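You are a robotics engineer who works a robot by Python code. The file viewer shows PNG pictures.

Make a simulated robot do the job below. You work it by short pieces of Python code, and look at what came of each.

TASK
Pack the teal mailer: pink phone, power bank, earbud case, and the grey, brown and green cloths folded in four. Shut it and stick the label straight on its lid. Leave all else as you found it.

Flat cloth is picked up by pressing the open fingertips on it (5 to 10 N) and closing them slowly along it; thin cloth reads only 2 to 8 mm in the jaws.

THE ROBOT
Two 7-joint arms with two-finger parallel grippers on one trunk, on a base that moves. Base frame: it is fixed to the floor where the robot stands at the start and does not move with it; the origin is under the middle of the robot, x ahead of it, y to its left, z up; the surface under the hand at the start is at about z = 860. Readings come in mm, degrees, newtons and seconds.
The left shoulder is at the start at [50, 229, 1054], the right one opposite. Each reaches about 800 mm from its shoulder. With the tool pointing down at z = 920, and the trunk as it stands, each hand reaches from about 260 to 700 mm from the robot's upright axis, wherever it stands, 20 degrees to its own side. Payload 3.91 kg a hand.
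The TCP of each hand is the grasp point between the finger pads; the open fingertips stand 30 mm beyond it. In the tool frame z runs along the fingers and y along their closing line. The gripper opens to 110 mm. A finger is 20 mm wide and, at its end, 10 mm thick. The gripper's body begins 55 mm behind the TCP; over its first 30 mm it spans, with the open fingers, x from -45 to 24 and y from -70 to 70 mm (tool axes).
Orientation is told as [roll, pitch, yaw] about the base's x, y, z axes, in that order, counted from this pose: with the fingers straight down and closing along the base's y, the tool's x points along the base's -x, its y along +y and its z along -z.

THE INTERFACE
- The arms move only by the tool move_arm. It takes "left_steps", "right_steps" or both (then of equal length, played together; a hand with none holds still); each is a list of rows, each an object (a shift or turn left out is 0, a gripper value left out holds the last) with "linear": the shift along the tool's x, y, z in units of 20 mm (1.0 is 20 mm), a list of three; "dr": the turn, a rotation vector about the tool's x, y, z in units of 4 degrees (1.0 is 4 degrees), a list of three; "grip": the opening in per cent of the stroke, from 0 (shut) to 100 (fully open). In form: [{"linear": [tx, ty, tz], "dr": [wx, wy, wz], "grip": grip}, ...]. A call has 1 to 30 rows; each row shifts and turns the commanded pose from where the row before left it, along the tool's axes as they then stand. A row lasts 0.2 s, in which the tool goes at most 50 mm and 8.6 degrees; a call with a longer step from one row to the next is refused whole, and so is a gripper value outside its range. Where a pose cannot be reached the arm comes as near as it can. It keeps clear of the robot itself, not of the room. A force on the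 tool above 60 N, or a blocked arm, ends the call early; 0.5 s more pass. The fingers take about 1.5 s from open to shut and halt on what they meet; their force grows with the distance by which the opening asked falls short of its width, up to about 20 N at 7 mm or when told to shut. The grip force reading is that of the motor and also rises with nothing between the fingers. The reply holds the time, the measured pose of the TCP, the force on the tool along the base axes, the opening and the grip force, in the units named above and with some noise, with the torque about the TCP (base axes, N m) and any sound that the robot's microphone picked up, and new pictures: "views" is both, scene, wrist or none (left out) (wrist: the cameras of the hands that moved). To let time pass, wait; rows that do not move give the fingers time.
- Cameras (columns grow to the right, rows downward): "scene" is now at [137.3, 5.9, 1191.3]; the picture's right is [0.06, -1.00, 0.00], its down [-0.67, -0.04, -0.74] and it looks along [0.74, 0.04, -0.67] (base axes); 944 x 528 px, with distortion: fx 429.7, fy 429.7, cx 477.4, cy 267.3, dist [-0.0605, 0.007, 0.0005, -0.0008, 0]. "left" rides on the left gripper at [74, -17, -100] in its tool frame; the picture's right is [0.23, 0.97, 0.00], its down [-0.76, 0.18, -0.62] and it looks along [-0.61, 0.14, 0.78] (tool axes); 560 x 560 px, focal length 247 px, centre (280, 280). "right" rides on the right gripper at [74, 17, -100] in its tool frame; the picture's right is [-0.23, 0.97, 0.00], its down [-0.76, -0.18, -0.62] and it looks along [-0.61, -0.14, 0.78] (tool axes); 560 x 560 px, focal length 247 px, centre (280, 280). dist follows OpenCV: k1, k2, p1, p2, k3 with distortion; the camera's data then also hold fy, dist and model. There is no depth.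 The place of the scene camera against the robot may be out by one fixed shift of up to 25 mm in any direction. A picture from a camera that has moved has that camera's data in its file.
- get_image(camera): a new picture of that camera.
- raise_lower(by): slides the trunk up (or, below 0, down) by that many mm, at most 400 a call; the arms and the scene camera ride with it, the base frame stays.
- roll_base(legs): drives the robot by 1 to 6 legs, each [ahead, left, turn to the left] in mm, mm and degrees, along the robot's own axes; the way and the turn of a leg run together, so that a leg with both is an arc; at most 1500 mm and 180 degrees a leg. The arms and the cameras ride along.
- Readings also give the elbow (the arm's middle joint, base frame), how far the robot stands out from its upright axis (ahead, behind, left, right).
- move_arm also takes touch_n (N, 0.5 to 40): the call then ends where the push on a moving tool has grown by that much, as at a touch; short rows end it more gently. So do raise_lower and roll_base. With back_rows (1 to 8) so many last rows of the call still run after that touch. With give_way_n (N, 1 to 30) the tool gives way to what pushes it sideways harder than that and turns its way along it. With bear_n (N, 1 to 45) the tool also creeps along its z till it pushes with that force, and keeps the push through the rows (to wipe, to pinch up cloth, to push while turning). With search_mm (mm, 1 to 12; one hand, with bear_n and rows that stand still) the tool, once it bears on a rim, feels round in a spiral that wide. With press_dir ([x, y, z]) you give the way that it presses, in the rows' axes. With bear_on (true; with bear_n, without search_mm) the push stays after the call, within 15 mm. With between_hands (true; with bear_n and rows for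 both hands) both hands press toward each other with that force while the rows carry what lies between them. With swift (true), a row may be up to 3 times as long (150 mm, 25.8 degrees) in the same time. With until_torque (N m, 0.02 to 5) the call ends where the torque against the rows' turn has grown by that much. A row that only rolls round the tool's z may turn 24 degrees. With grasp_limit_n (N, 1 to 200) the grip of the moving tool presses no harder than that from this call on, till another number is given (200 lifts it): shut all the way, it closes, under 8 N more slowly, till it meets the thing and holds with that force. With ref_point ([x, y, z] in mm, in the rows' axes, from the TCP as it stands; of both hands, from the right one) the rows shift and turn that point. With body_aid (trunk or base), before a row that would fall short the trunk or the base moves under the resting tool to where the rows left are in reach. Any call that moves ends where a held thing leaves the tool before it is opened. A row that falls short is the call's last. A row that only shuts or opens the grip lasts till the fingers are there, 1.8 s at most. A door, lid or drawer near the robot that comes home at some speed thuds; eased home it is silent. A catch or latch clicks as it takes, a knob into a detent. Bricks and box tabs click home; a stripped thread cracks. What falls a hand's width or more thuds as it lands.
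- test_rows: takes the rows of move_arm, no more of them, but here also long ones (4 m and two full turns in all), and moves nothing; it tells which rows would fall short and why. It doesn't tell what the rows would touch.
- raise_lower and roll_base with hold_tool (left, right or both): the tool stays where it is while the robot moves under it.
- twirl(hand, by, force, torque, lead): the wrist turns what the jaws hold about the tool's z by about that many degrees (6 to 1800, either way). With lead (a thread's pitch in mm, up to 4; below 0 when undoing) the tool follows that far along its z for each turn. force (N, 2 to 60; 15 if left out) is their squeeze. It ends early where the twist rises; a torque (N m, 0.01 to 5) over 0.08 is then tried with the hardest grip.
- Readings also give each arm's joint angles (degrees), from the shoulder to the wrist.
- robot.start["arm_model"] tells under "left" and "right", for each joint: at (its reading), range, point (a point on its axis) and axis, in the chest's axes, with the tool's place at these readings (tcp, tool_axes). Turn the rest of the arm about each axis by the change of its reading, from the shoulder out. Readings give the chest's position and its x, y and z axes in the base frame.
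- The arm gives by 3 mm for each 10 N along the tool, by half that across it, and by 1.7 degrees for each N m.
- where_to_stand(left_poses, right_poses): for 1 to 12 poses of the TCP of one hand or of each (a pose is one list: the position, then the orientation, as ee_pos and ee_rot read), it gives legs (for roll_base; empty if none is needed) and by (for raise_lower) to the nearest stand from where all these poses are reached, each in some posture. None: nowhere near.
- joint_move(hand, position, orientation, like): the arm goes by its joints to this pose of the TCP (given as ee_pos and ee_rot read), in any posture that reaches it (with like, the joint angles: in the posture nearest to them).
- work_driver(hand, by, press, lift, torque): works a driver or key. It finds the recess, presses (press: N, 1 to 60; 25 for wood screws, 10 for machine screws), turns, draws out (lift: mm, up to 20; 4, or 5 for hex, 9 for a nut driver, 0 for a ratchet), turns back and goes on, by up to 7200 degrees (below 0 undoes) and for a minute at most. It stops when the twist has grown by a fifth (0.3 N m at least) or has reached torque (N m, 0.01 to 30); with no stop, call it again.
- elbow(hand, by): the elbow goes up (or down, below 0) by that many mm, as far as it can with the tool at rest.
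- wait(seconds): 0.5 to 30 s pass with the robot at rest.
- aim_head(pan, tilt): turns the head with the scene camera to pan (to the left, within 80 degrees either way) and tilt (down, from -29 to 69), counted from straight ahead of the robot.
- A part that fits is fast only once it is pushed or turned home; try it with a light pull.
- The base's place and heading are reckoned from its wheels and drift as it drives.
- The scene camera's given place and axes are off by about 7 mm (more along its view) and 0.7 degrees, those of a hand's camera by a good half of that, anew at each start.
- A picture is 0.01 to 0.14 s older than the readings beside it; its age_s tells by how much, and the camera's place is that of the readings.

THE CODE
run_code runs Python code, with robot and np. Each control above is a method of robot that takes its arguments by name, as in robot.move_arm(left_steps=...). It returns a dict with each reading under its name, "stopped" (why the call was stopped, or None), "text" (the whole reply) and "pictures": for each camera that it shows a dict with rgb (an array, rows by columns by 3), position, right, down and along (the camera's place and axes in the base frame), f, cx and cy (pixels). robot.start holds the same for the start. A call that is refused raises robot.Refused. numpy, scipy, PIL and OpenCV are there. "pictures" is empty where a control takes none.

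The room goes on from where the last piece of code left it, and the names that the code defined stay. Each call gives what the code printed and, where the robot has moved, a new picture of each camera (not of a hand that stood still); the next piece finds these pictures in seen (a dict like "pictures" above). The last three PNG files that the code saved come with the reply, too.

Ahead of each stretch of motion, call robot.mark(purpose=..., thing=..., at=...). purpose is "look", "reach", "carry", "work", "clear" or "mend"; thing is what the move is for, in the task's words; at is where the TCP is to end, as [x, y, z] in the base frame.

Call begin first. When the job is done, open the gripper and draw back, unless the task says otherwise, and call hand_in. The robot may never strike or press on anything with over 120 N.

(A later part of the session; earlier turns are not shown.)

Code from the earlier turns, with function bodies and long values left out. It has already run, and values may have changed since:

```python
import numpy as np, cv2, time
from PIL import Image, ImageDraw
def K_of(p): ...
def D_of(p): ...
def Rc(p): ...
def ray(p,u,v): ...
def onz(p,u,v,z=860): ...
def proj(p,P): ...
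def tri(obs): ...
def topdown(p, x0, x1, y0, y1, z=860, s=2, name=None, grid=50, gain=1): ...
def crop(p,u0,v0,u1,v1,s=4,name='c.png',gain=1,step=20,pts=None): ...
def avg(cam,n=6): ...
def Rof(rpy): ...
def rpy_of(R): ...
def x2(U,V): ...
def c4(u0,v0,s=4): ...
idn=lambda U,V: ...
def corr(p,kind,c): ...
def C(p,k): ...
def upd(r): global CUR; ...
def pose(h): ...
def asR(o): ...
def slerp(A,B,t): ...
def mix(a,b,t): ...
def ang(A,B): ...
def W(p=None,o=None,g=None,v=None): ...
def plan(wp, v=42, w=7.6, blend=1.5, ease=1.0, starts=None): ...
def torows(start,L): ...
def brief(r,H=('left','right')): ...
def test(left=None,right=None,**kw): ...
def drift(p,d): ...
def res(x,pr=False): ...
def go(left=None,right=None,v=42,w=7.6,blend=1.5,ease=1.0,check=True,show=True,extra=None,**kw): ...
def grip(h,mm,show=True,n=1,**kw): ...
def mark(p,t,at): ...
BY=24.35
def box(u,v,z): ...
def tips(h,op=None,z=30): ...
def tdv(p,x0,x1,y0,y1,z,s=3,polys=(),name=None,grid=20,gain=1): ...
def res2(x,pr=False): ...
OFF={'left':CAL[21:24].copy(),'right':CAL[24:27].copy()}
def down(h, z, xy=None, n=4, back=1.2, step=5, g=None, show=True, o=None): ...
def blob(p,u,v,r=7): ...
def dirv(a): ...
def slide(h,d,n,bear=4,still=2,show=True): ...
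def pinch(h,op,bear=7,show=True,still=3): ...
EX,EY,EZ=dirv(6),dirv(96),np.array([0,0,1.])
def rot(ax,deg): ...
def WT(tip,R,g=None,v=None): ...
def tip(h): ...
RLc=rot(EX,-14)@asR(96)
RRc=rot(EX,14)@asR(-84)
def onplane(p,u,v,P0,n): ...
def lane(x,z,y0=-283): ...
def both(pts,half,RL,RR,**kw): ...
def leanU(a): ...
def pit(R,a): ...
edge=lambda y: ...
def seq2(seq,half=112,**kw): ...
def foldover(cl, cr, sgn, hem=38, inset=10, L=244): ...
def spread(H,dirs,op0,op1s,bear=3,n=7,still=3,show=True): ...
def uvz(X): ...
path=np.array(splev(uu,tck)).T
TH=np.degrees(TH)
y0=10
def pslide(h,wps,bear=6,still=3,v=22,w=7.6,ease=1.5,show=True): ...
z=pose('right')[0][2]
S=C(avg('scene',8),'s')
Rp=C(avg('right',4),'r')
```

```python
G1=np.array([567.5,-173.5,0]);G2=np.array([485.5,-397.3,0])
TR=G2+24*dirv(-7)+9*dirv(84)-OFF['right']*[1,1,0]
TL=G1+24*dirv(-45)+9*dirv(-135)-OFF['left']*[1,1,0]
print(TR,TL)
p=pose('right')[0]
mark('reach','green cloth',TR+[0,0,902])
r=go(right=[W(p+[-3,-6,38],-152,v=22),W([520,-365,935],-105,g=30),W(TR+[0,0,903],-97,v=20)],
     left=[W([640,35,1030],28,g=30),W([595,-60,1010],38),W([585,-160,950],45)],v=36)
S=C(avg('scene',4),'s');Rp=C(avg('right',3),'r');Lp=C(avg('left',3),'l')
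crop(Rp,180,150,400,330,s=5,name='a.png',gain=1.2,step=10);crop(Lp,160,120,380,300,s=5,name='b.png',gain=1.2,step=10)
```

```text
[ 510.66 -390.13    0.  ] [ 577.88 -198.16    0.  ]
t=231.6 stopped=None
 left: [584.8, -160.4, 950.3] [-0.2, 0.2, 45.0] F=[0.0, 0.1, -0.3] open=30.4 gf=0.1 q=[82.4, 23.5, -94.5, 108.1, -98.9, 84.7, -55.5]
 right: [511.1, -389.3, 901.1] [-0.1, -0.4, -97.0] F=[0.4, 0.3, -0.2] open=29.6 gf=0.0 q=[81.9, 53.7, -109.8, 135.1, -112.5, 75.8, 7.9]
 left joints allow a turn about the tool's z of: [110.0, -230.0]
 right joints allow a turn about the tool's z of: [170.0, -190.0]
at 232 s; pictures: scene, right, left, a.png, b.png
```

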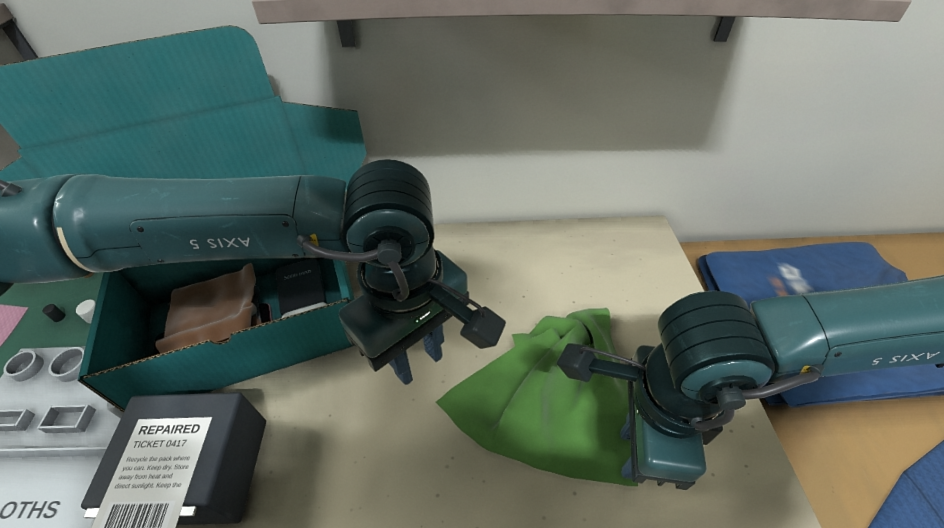

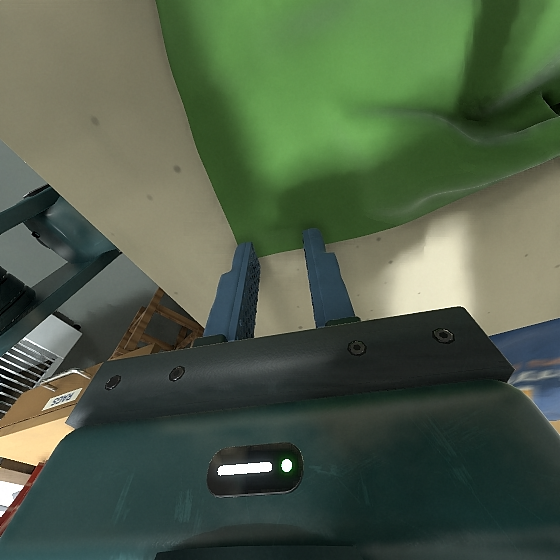

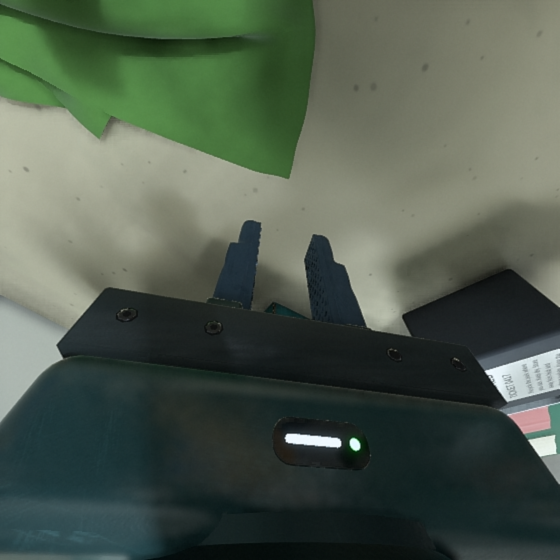

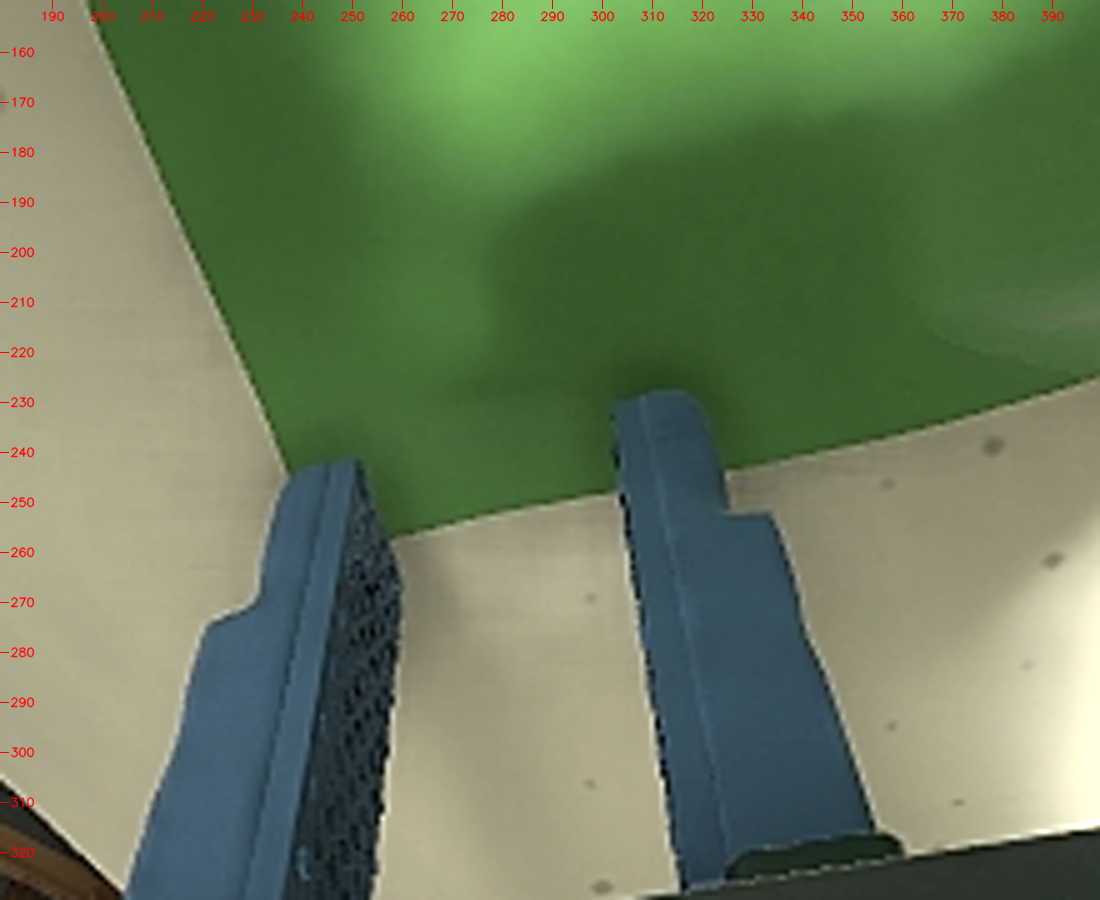

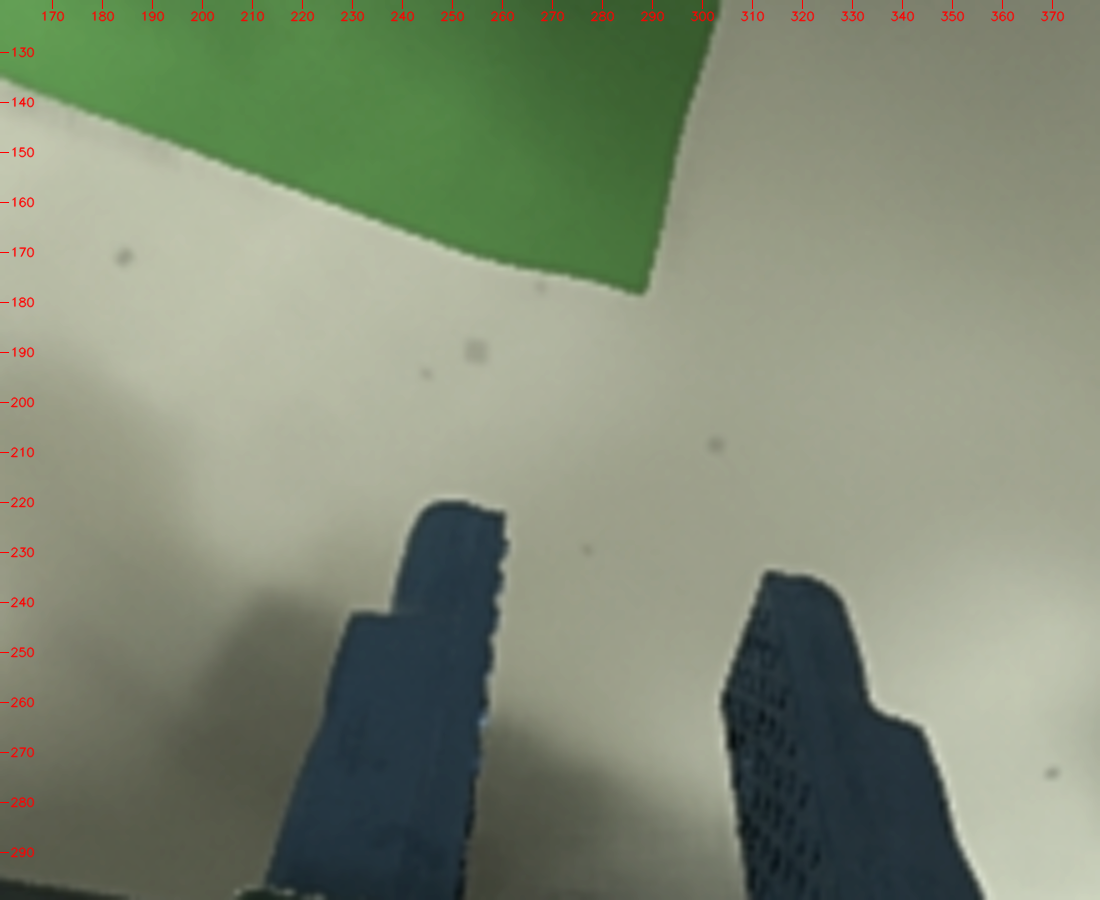

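```python
p,R=pose('right');t=tip('right')+OFF['right']
for q in [(237,243),(220,205),(262,256),(300,248),(330,243)]:
    d=onz(Rp,*q,858.5)-t;print(q,np.round([d@R[:,0],d@R[:,1]],1))
X,e=tri([(Lp,288.5,178),(S,436.5,402.5)]);print(X,e,onz(Lp,288.5,178,858),onz(S,436.5,402.5,858))
for q in [(255,171),(200,150),(298,140)]:
    d=onz(Lp,*q,858)-onz(Lp,288.5,178,858);print(q,np.round(d,1),np.degrees(np.arctan2(d[1],d[0])))
```

```text
(237, 243) [  2.9 -28.1]
(220, 205) [ 30.1 -29.2]
(262, 256) [-11.  -14.7]
(300, 248) [-10.8  12.2]
(330, 243) [-11.6  32.4]
[ 569.25 -175.85  860.92] [0.3, 0.3] [ 569.7  -174.82  858.  ] [ 570.42 -175.77  858.  ]
(255, 171) [ 18.6 -17.2   0. ] -42.79561886217185
(200, 150) [ 43.6 -48.9   0. ] -48.288637151290644
(298, 140) [-18.3 -18.3   0. ] -134.96504053664435
at 232 s; pictures: none, as the robot has not moved
```

```python
p,R=pose('right');T=p*[1,1,0]-3*R[:,1]*[1,1,0]+0.5*R[:,0]*[1,1,0]
mark('work','green cloth',T+[0,0,888])
r=go(right=[W(T+[0,0,892],-97)],v=10,show=False,grasp_limit_n=15)
r=pinch('right',30)
assert 1.5<r['right_opening']<5
G1=np.array([569.5,-175.3,0]);TL=G1+24*dirv(-45)+9*dirv(-135)-OFF['left']*[1,1,0]
mark('reach','green cloth',TL+[0,0,902])
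r=go(right=[WT(T+[0,1,866],rot(dirv(-7),6)@asR(-97)),WT(T+[0,2,870],rot(dirv(-7),16)@asR(-97))],left=[W(TL+[1,8,925],45),W(TL+[0,0,903],45,v=16)],v=22)
S=C(avg('scene',4),'s');Lp=C(avg('left',3),'l')
crop(Lp,160,150,380,330,s=5,name='b.png',gain=1.3,step=10)
```

```text
t=235.0 stopped=None
 right: [509.0, -388.3, 889.8] [0.3, 0.3, -96.7] F=[1.1, 1.0, 4.7] open=2.1 gf=14.6 q=[79.9, 53.6, -110.5, 134.7, -115.5, 74.3, 8.2]
 right joints allow a turn about the tool's z of: [170.0, -190.0]
t=236.6 stopped=None
 left: [580.1, -200.7, 903.2] [0.1, 0.2, 45.1] F=[0.2, 0.1, -0.1] open=30.4 gf=0.0 q=[77.6, 15.6, -97.9, 101.7, -103.9, 81.6, -52.7]
 right: [506.4, -395.5, 897.0] [-0.2, 16.0, -97.2] F=[0.1, 0.0, 0.3] open=2.1 gf=15.2 q=[77.2, 68.2, -109.2, 137.9, -116.0, 57.5, -3.0]
 left joints allow a turn about the tool's z of: [120.0, -240.0]
 right joints allow a turn about the tool's z of: [180.0, -180.0]
at 237 s; pictures: scene, right, left, b.png
```

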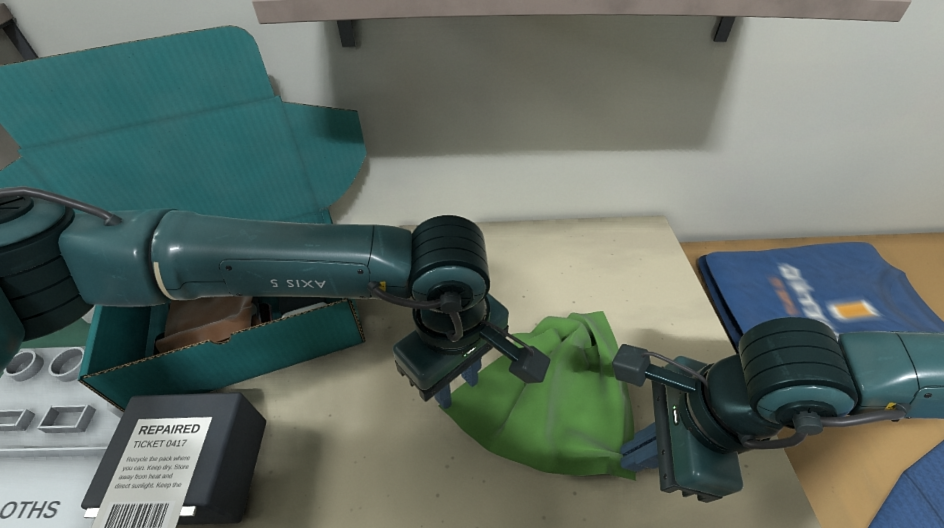

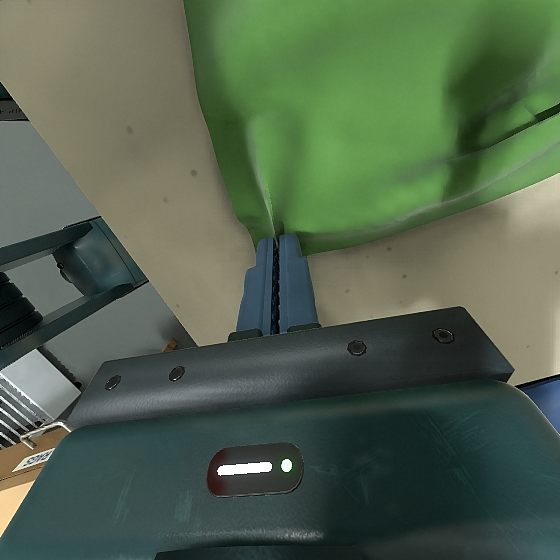

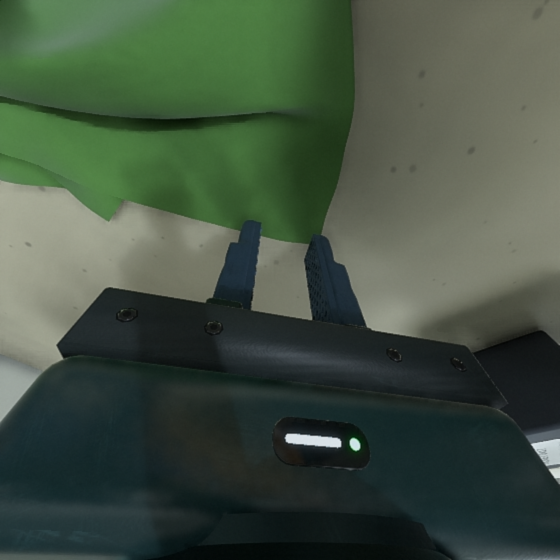

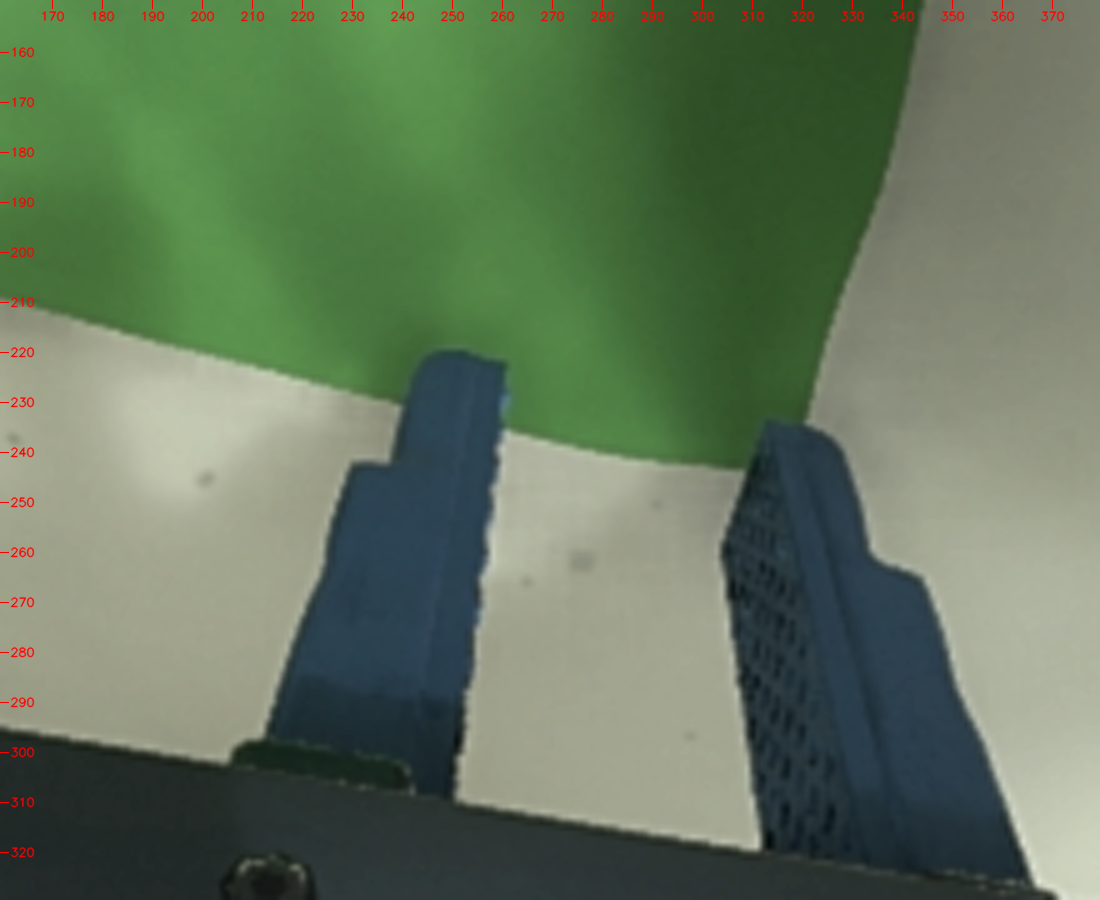

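```python
p,R=pose('left');t=tip('left')+OFF['left']
for zz in (858,860.5):
  print(zz,[np.round([(onz(Lp,*q,zz)-t)@R[:,0],(onz(Lp,*q,zz)-t)@R[:,1]],1).tolist() for q in [(320.5,234),(326,212),(308,243),(262,235.5),(238,229.5)]])
```

```text
858 [[4.9, 24.4], [20.0, 22.8], [-3.4, 18.5], [-5.0, -12.7], [-4.3, -28.7]]
860.5 [[6.1, 23.7], [20.9, 22.0], [-2.1, 17.8], [-3.7, -12.8], [-3.0, -28.5]]
at 237 s; pictures: none, as the robot has not moved
```

```python
p,R=pose('left');T=(p+6*R[:,0])*[1,1,0]
mark('work','green cloth',T+[0,0,891])
r=go(left=[W(T+[0,0,894],45)],v=10,show=False,grasp_limit_n=15)
r=pinch('left',30)
assert 1.5<r['left_opening']<5
tl,tr=tip('left'),tip('right');print(tl,tr,np.linalg.norm(tl-tr))
WL=[WT(tl+[-8,8,45],rot(EX,-6)@asR(56),v=20),WT(lane(520,1010)+108*EY,rot(EX,-12)@asR(88)),WT(lane(470,1102)+112*EY,pit(RLc,22))]
WR=[WT(tr+[4,0,35],rot(dirv(-7),15)@asR(-95)),WT(lane(505,1010)-108*EY,rot(EX,14)@asR(-87)),WT(lane(470,1102)-112*EY,pit(RRc,22))]
mark('work','green cloth',lane(470,1130)+112*EY)
r=go(left=WL,right=WR,v=28)
time.sleep(1)
S=C(avg('scene',3),'s');Lp=C(avg('left',2),'l');Rp=C(avg('right',2),'r')
```

```text
t=239.8 stopped=None
 left: [576.4, -204.7, 891.0] [0.1, -0.3, 45.0] F=[-1.2, 1.6, 7.3] open=2.1 gf=19.6 q=[76.5, 14.5, -99.0, 101.1, -105.6, 80.9, -51.9]
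 left joints allow a turn about the tool's z of: [120.0, -240.0]
[ 576.47 -204.55  861.  ] [ 507.03 -387.23  867.95] 195.5598103373991
t=242.7 stopped=None
 left: [468.7, -171.9, 1126.2] [22.8, 13.1, 101.2] F=[0.3, -2.6, -0.4] open=1.8 gf=19.1 q=[88.0, 30.6, -70.1, 121.5, -60.4, 90.9, 8.0]
 right: [494.7, -408.8, 1129.2] [-22.9, 13.3, -89.4] F=[-0.4, 2.7, 0.2] open=2.1 gf=14.8 q=[106.0, 65.8, -88.5, 127.9, -48.6, 94.5, -21.1]
 left joints allow a turn about the tool's z of: [190.0, -230.0]
 right joints allow a turn about the tool's z of: [200.0, -160.0]
at 245 s; pictures: scene, right, left
```

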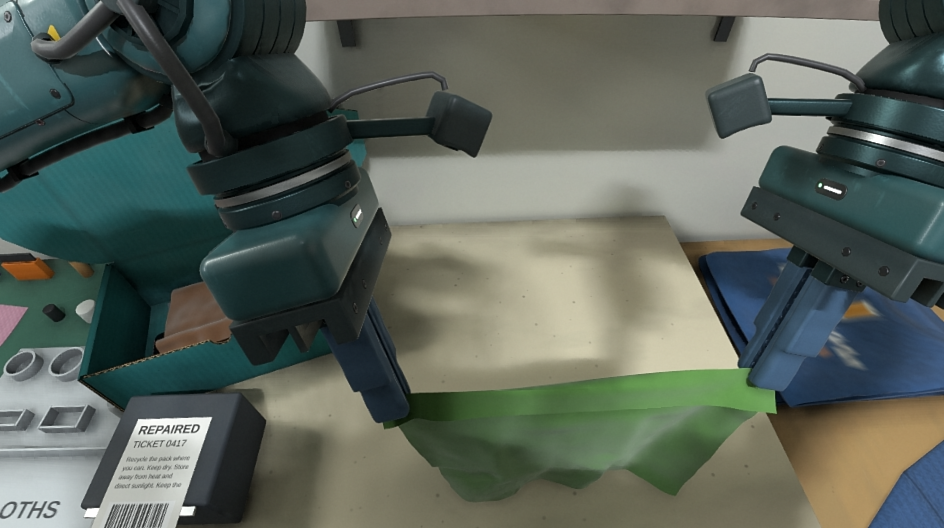

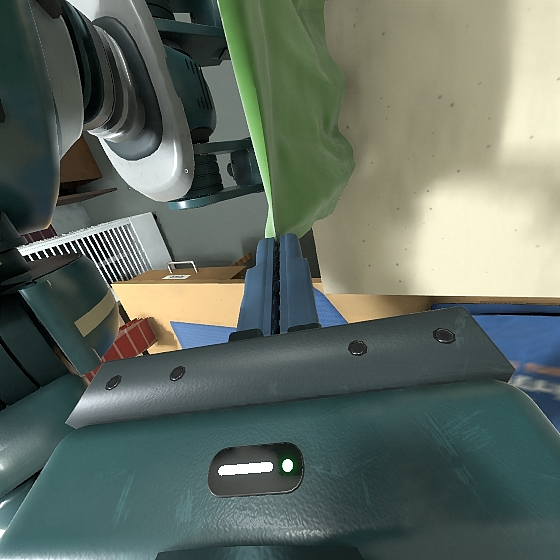

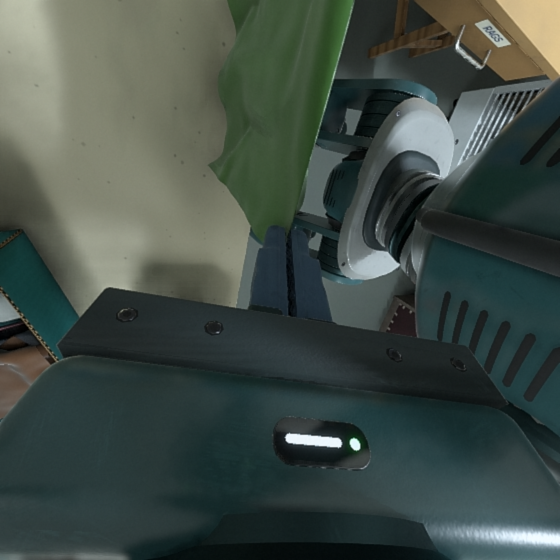

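```python
mark('work','green cloth',lane(630,945)+111*EY)
r=seq2([(lane(425,1098),36,18),(lane(374,1092),44,14),(lane(372,970),44,20)],half=110.7,ease=1.5)
time.sleep(.4)
Lp=C(avg('left',1),'l');Rp=C(avg('right',1),'r')
Image.fromarray(np.hstack([Lp['rgb'],Rp['rgb']])).save('a.png')
r=seq2([(lane(440,930),36,16),(lane(630,915),12,16)],half=110.7,ease=1.2)
S=C(avg('scene',3),'s');Lp=C(avg('left',2),'l');Rp=C(avg('right',2),'r')
tdv(S,400,700,-480,-120,859,s=3,name='b.png',gain=1.3)
```

```text
t=249.0 stopped=None
 left: [380.8, -183.7, 990.0] [44.7, 9.9, 106.1] F=[0.3, -1.6, -0.1] open=1.8 gf=19.5 q=[65.6, 33.0, -84.2, 127.0, -68.6, 78.8, 6.1]
 right: [404.9, -419.2, 989.9] [-44.4, 10.0, -93.9] F=[-0.7, 0.8, 0.4] open=2.1 gf=14.7 q=[84.0, 68.9, -103.6, 135.0, -59.7, 83.3, -24.3]
 left joints allow a turn about the tool's z of: [180.0, -230.0]
 right joints allow a turn about the tool's z of: [210.0, -150.0]
t=253.5 stopped=None
 left: [624.0, -158.5, 943.9] [12.3, 14.0, 98.7] F=[0.0, -0.4, -0.2] open=1.8 gf=20.3 q=[74.0, 26.7, -84.3, 94.1, -87.7, 81.0, -23.2]
 right: [649.0, -392.2, 942.6] [-12.8, 13.6, -87.0] F=[-0.5, 0.3, 0.2] open=2.1 gf=14.5 q=[85.8, 50.6, -100.1, 99.8, -75.9, 75.3, -43.3]
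 left joints allow a turn about the tool's z of: [140.0, -190.0]
 right joints allow a turn about the tool's z of: [230.0, -130.0]
at 254 s; pictures: scene, right, left, a.png, b.png
```

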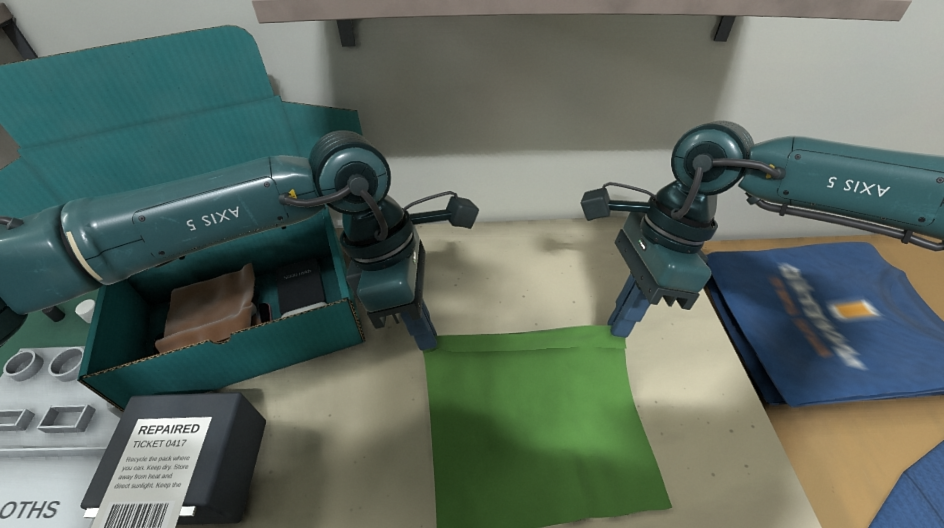

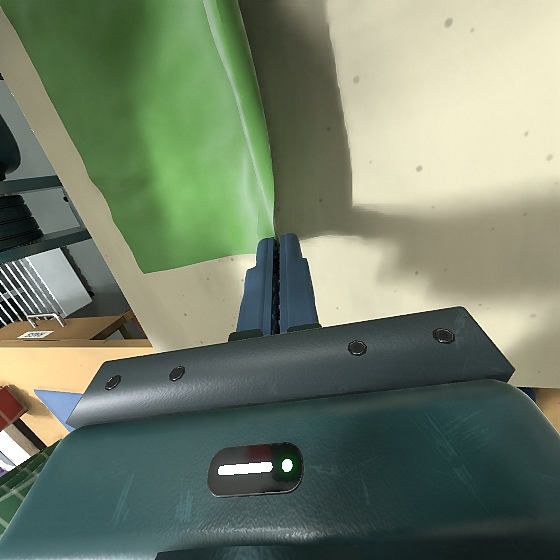

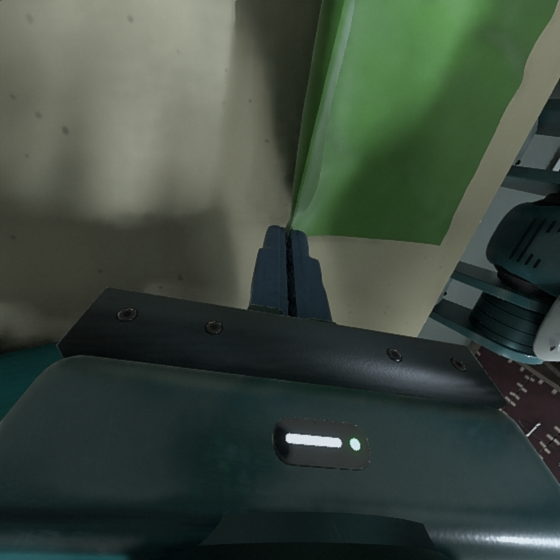

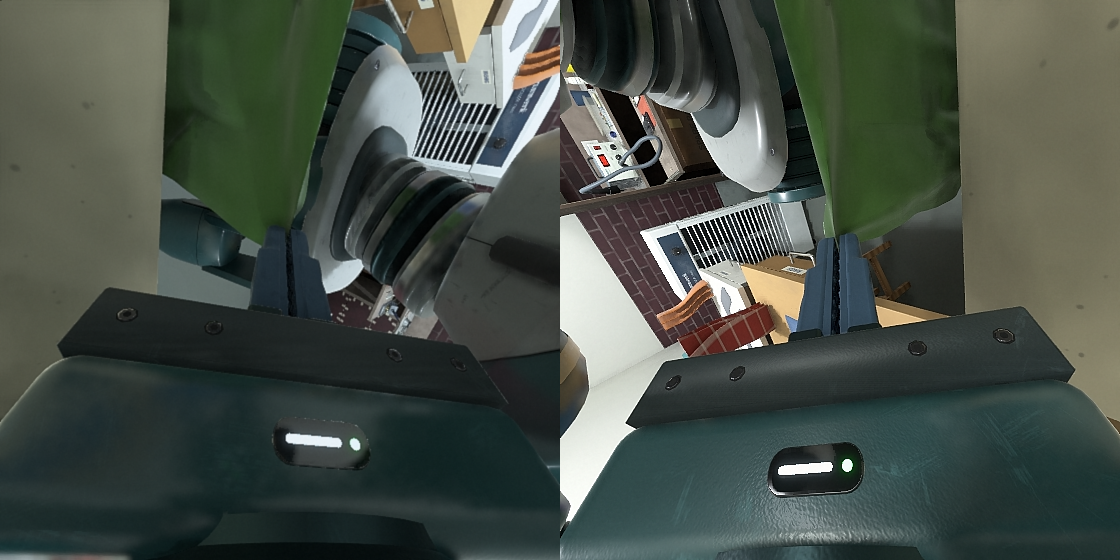

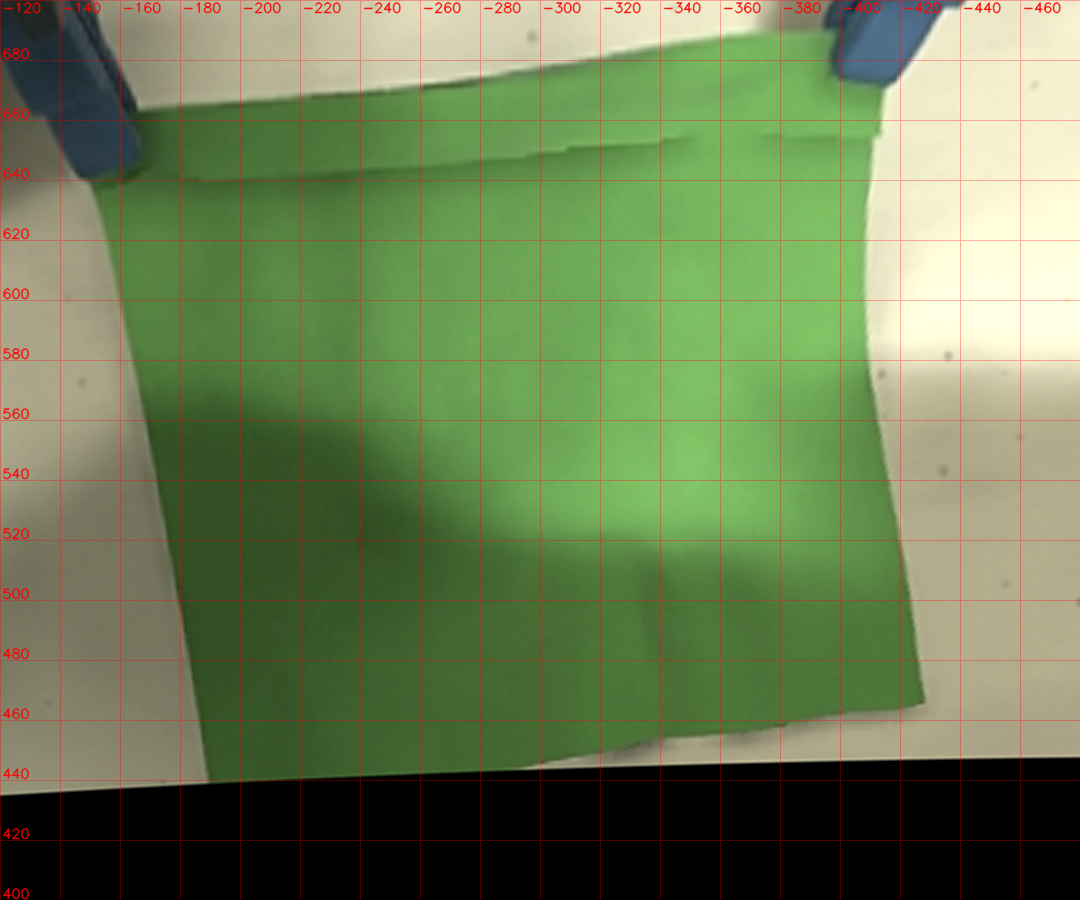

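```python
cl=onz(Lp,440,245,858);cr1=onz(Rp,143,273,858);cr2=onz(S,671.5,508,858)
print(cl,cr1,cr2,np.linalg.norm(cl-cr2))
print(onz(S,437,527,858),onz(Lp,350,238,858))
```

```text
[ 429.78 -192.05  858.  ] [ 462.88 -429.44  858.  ] [ 465.06 -428.29  858.  ] 238.8604751242445
[ 439.4  -190.21  858.  ] [ 536.28 -172.37  858.  ]
at 254 s; pictures: none, as the robot has not moved
```

```python
wp,ex,sep=foldover((430.3,-192),(464,-429),+1,inset=9.5,L=242);print(sep)
mark('work','green cloth',wp['left'][-1]['p'])
r=go(left=wp['left'],right=wp['right'],blend=1.0)
Sx=C(avg('scene',2),'s');Lp=C(avg('left',2),'l');Rp=C(avg('right',2),'r')
Image.fromarray(np.hstack([crop(Lp,170,130,420,330,s=3,name=None,gain=1.4),crop(Rp,140,130,390,330,s=3,name=None,gain=1.2)])).save('a.png')
```

```text
220.38398024930575
t=257.7 stopped=None
 left: [468.9, -196.9, 894.5] [0.2, 0.1, 98.2] F=[0.6, -0.1, 1.0] open=1.8 gf=19.5 q=[72.0, 17.6, -100.3, 122.3, -112.8, 86.1, 19.4]
 right: [499.7, -412.5, 891.7] [0.2, -0.2, -82.0] F=[0.1, 0.5, 0.2] open=2.1 gf=15.1 q=[81.6, 59.1, -113.0, 137.6, -116.3, 73.8, -8.9]
 left joints allow a turn about the tool's z of: [200.0, -170.0]
 right joints allow a turn about the tool's z of: [190.0, -170.0]
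at 258 s; pictures: scene, right, left, a.png
```

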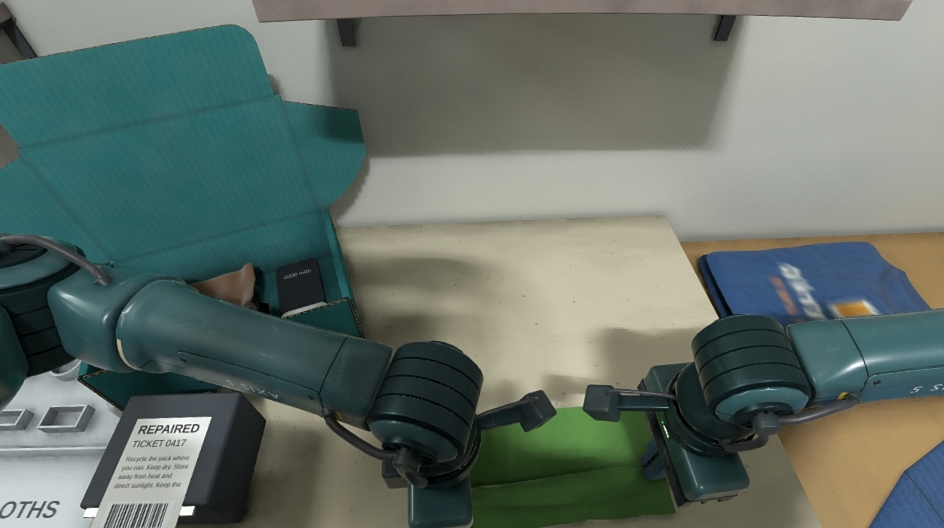

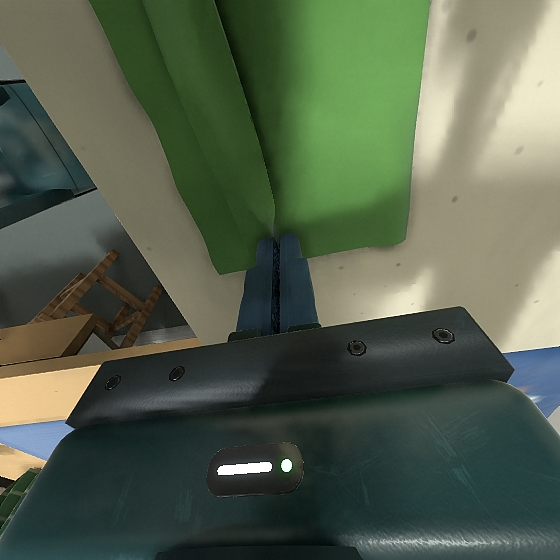

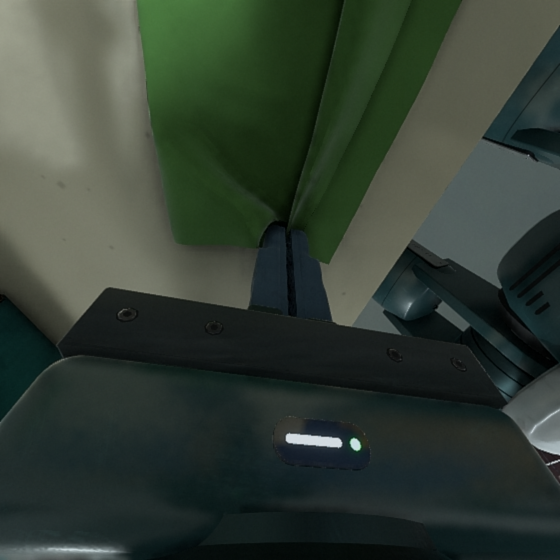

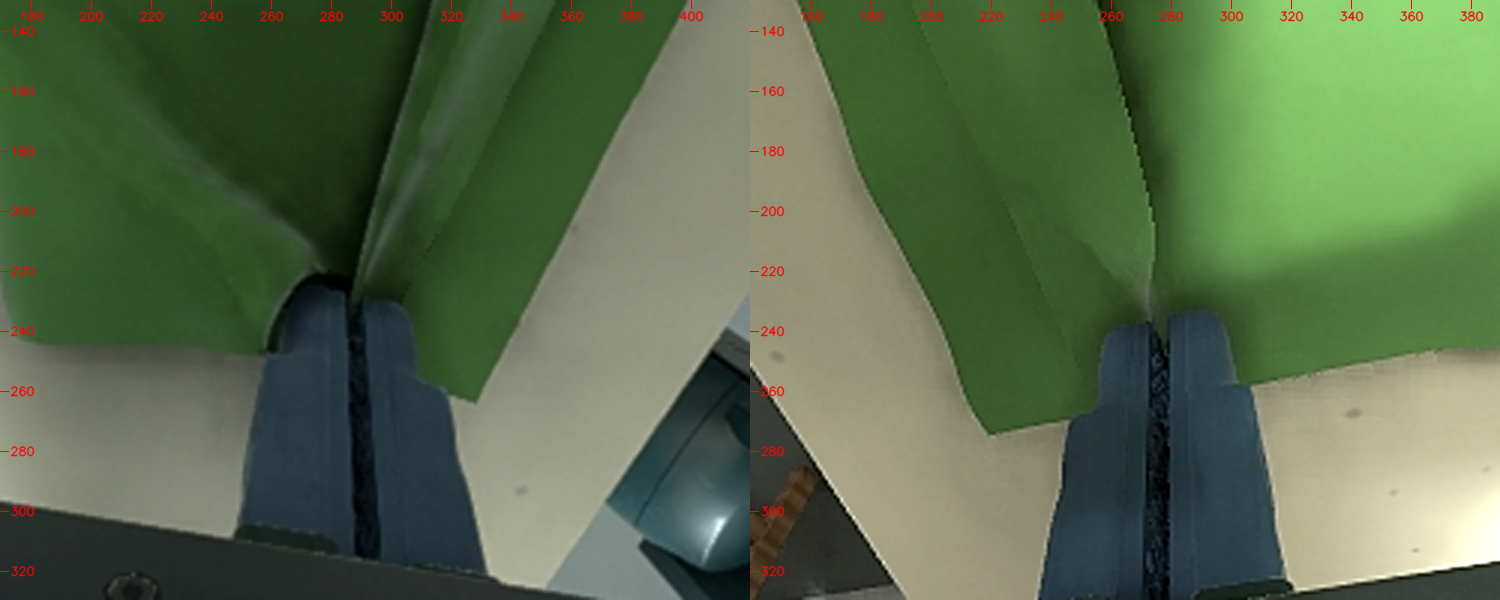

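```python
ey=np.array([-ex[1],ex[0],0])
for h,P,qs in (('left',Lp,[(328,263),(400,130),(177,243),(150,100),(257,247),(305,229),(355,130)]),('right',Rp,[(219,274),(156,130),(405,242),(420,100),(250,250),(195,135)])):
    t=tip(h)+OFF[h]
    print(h,np.round(t,1),[np.round([(onz(P,*q,859)-t)@ex,(onz(P,*q,859)-t)@ey],1).tolist() for q in qs])
```

```text
left [ 469.  -195.6  862.2] [[-34.3, 9.2], [-40.9, -71.1], [63.4, 16.7], [74.0, -55.4], [14.1, 8.0], [-12.0, -11.0], [-19.9, -66.1]]
right [ 499.4 -413.7  863.6] [[-44.9, -12.3], [-41.0, 74.1], [77.3, -16.6], [78.4, 57.0], [-18.5, 0.9], [-24.2, 67.9]]
at 258 s; pictures: none, as the robot has not moved
```

```python
mark('work','green cloth',pose('left')[0]-ex*12)
r=spread(['left','right'],[-ex]*2,2,[25,30])
tl,tr=tip('left'),tip('right');mid=np.array([500,-303,0.])
mark('reach','green cloth',mid+[0,0,891])
r=go(left=[WT(tl+[0,0,32],asR(98),v=20),WT([470,-235,930],55,g=50),WT(mid+[0,0,915],8)],right=[WT(tr+[0,0,32],asR(-81)),WT([530,-480,935],-60),WT([570,-520,950],-30,g=34)],v=35)
Sx=C(avg('scene',3),'s');Lp=C(avg('left',2),'l');Rp=C(avg('right',2),'r')
tdv(Lp,400,620,-460,-150,861,s=3.5,name='b.png',gain=1.3)
```

```text
t=260.1 stopped=None
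 left: [458.0, -198.6, 891.9] [0.1, -0.1, 98.3] F=[0.9, 0.1, 3.0] open=24.2 gf=0.0 q=[71.3, 16.8, -101.1, 123.4, -113.9, 86.7, 21.6]
 right: [486.2, -414.3, 890.6] [0.2, -0.1, -81.9] F=[1.5, 0.5, 2.9] open=29.6 gf=0.0 q=[80.5, 60.0, -113.6, 139.9, -118.4, 74.1, -7.3]
 left joints allow a turn about the tool's z of: [200.0, -170.0]
 right joints allow a turn about the tool's z of: [190.0, -170.0]
t=263.7 stopped=None
 left: [499.7, -303.5, 943.4] [0.3, 0.0, 7.8] F=[0.4, -0.2, -0.4] open=50.4 gf=0.2 q=[82.4, -3.0, -97.8, 103.4, -99.0, 84.9, -70.6]
 right: [570.5, -520.6, 979.2] [0.1, 0.0, -30.1] F=[0.0, 0.3, -0.3] open=34.1 gf=0.0 q=[94.5, 80.0, -103.2, 128.7, -94.9, 82.5, -95.2]
 left joints allow a turn about the tool's z of: [100.0, -250.0]
 right joints allow a turn about the tool's z of: [260.0, -70.0]
at 264 s; pictures: scene, right, left, b.png
```

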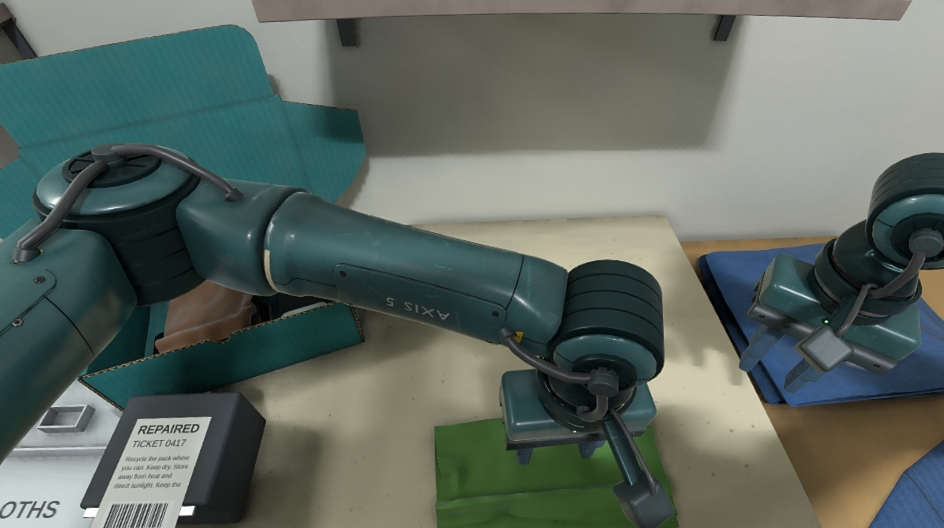

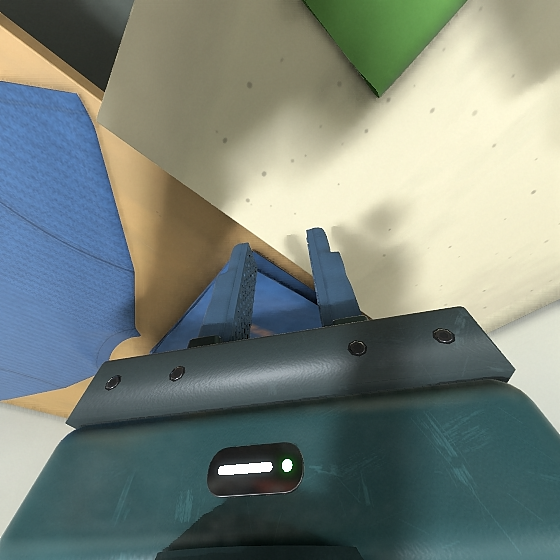

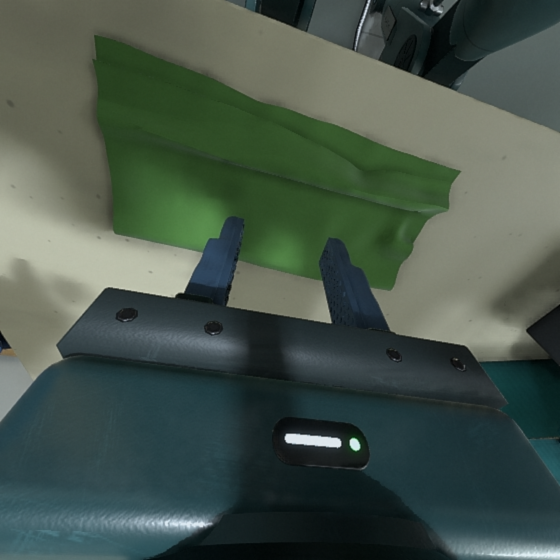

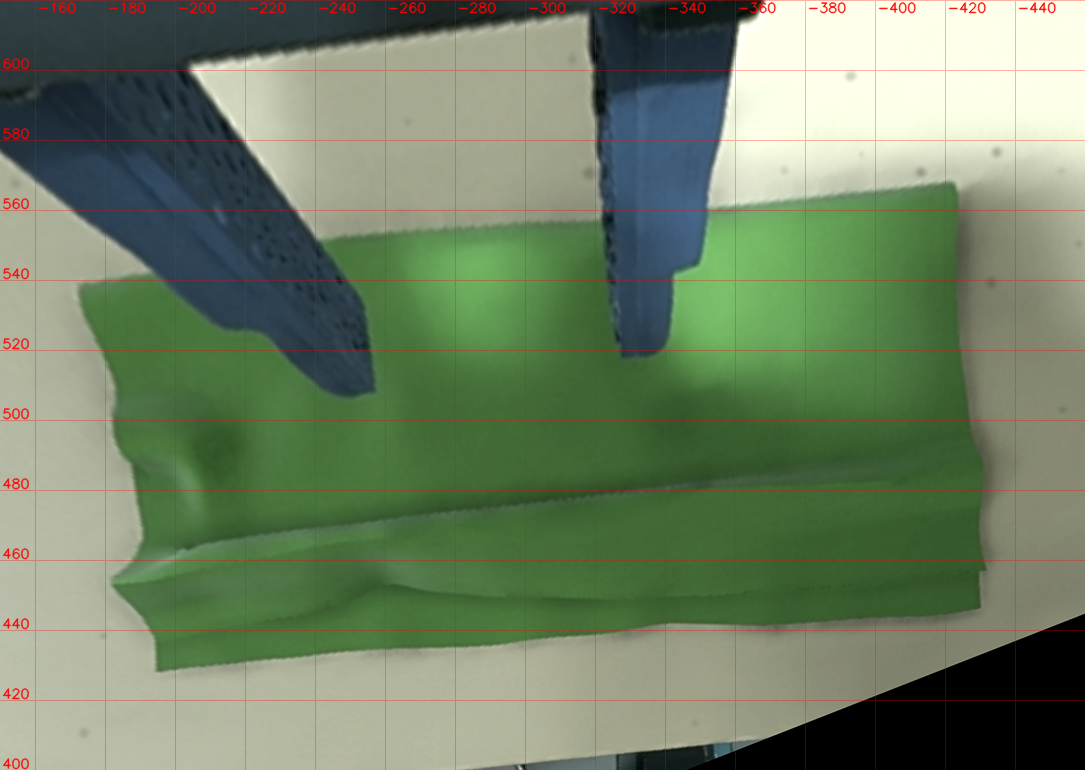

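```python
m=np.array([496.5,-308.3,0])
mark('work','green cloth',m+[0,0,891])
r=go(left=[W(m+[0,0,910],6.3),W(m+[0,0,895],v=10)],v=22,show=False)
r=pinch('left',50,bear=7)
assert r['left_opening']>2, 'nothing?'
mark('carry','green cloth',m+[20,25,1040])
r=go(left=[W(m+[0,0,985],6.3,v=16),W(m+[20,25,1040],9)],v=20)
time.sleep(.7)
Sx=C(avg('scene',2),'s');Lp=C(avg('left',2),'l')
```

```text
t=268.8 stopped=None
 left: [496.1, -308.2, 891.8] [-0.4, -0.1, 6.4] F=[0.0, -0.1, 7.2] open=3.1 gf=15.0 q=[77.6, -4.1, -103.5, 100.4, -104.9, 79.8, -72.1]
 left joints allow a turn about the tool's z of: [100.0, -270.0]
t=271.5 stopped=None
 left: [517.4, -284.0, 1037.2] [0.5, 0.2, 8.8] F=[0.1, -0.1, -0.8] open=3.1 gf=15.0 q=[91.1, 1.1, -87.4, 105.4, -87.9, 92.6, -72.6]
 left joints allow a turn about the tool's z of: [100.0, -240.0]
at 273 s; pictures: scene, left
```

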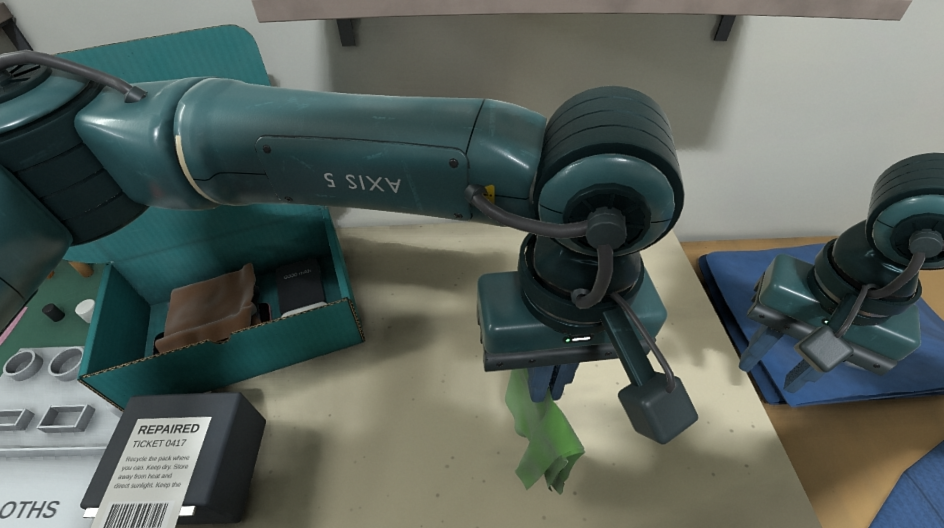

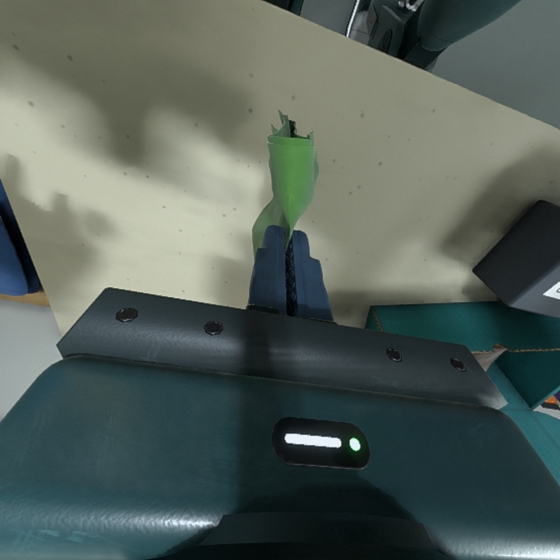

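```python
mark('carry','green cloth',box(-98,6,1048))
r=go(left=[WT([550,-200,1080],12),WT(box(-50,2,1080),BY),WT(box(-98,6,1058),BY,v=25),WT(box(-98,6,1018),BY,v=20)],v=36)
time.sleep(1)
Sx=C(avg('scene',3),'s');Lp=C(avg('left',2),'l')
crop(Sx,40,140,380,420,s=3,name='a.png',gain=1.3); crop(Lp,120,40,440,330,s=3,name='b.png',step=40,gain=1.3)
```

```text
t=276.9 stopped=None
 left: [634.7, 187.5, 1044.3] [-0.2, 0.2, 24.2] F=[0.0, 0.0, -0.5] open=3.1 gf=14.8 q=[86.1, 65.4, -80.1, 93.8, -90.9, 96.4, -133.3]
 left joints allow a turn about the tool's z of: [40.0, -300.0]
at 277 s; pictures: scene, left, a.png, b.png
```

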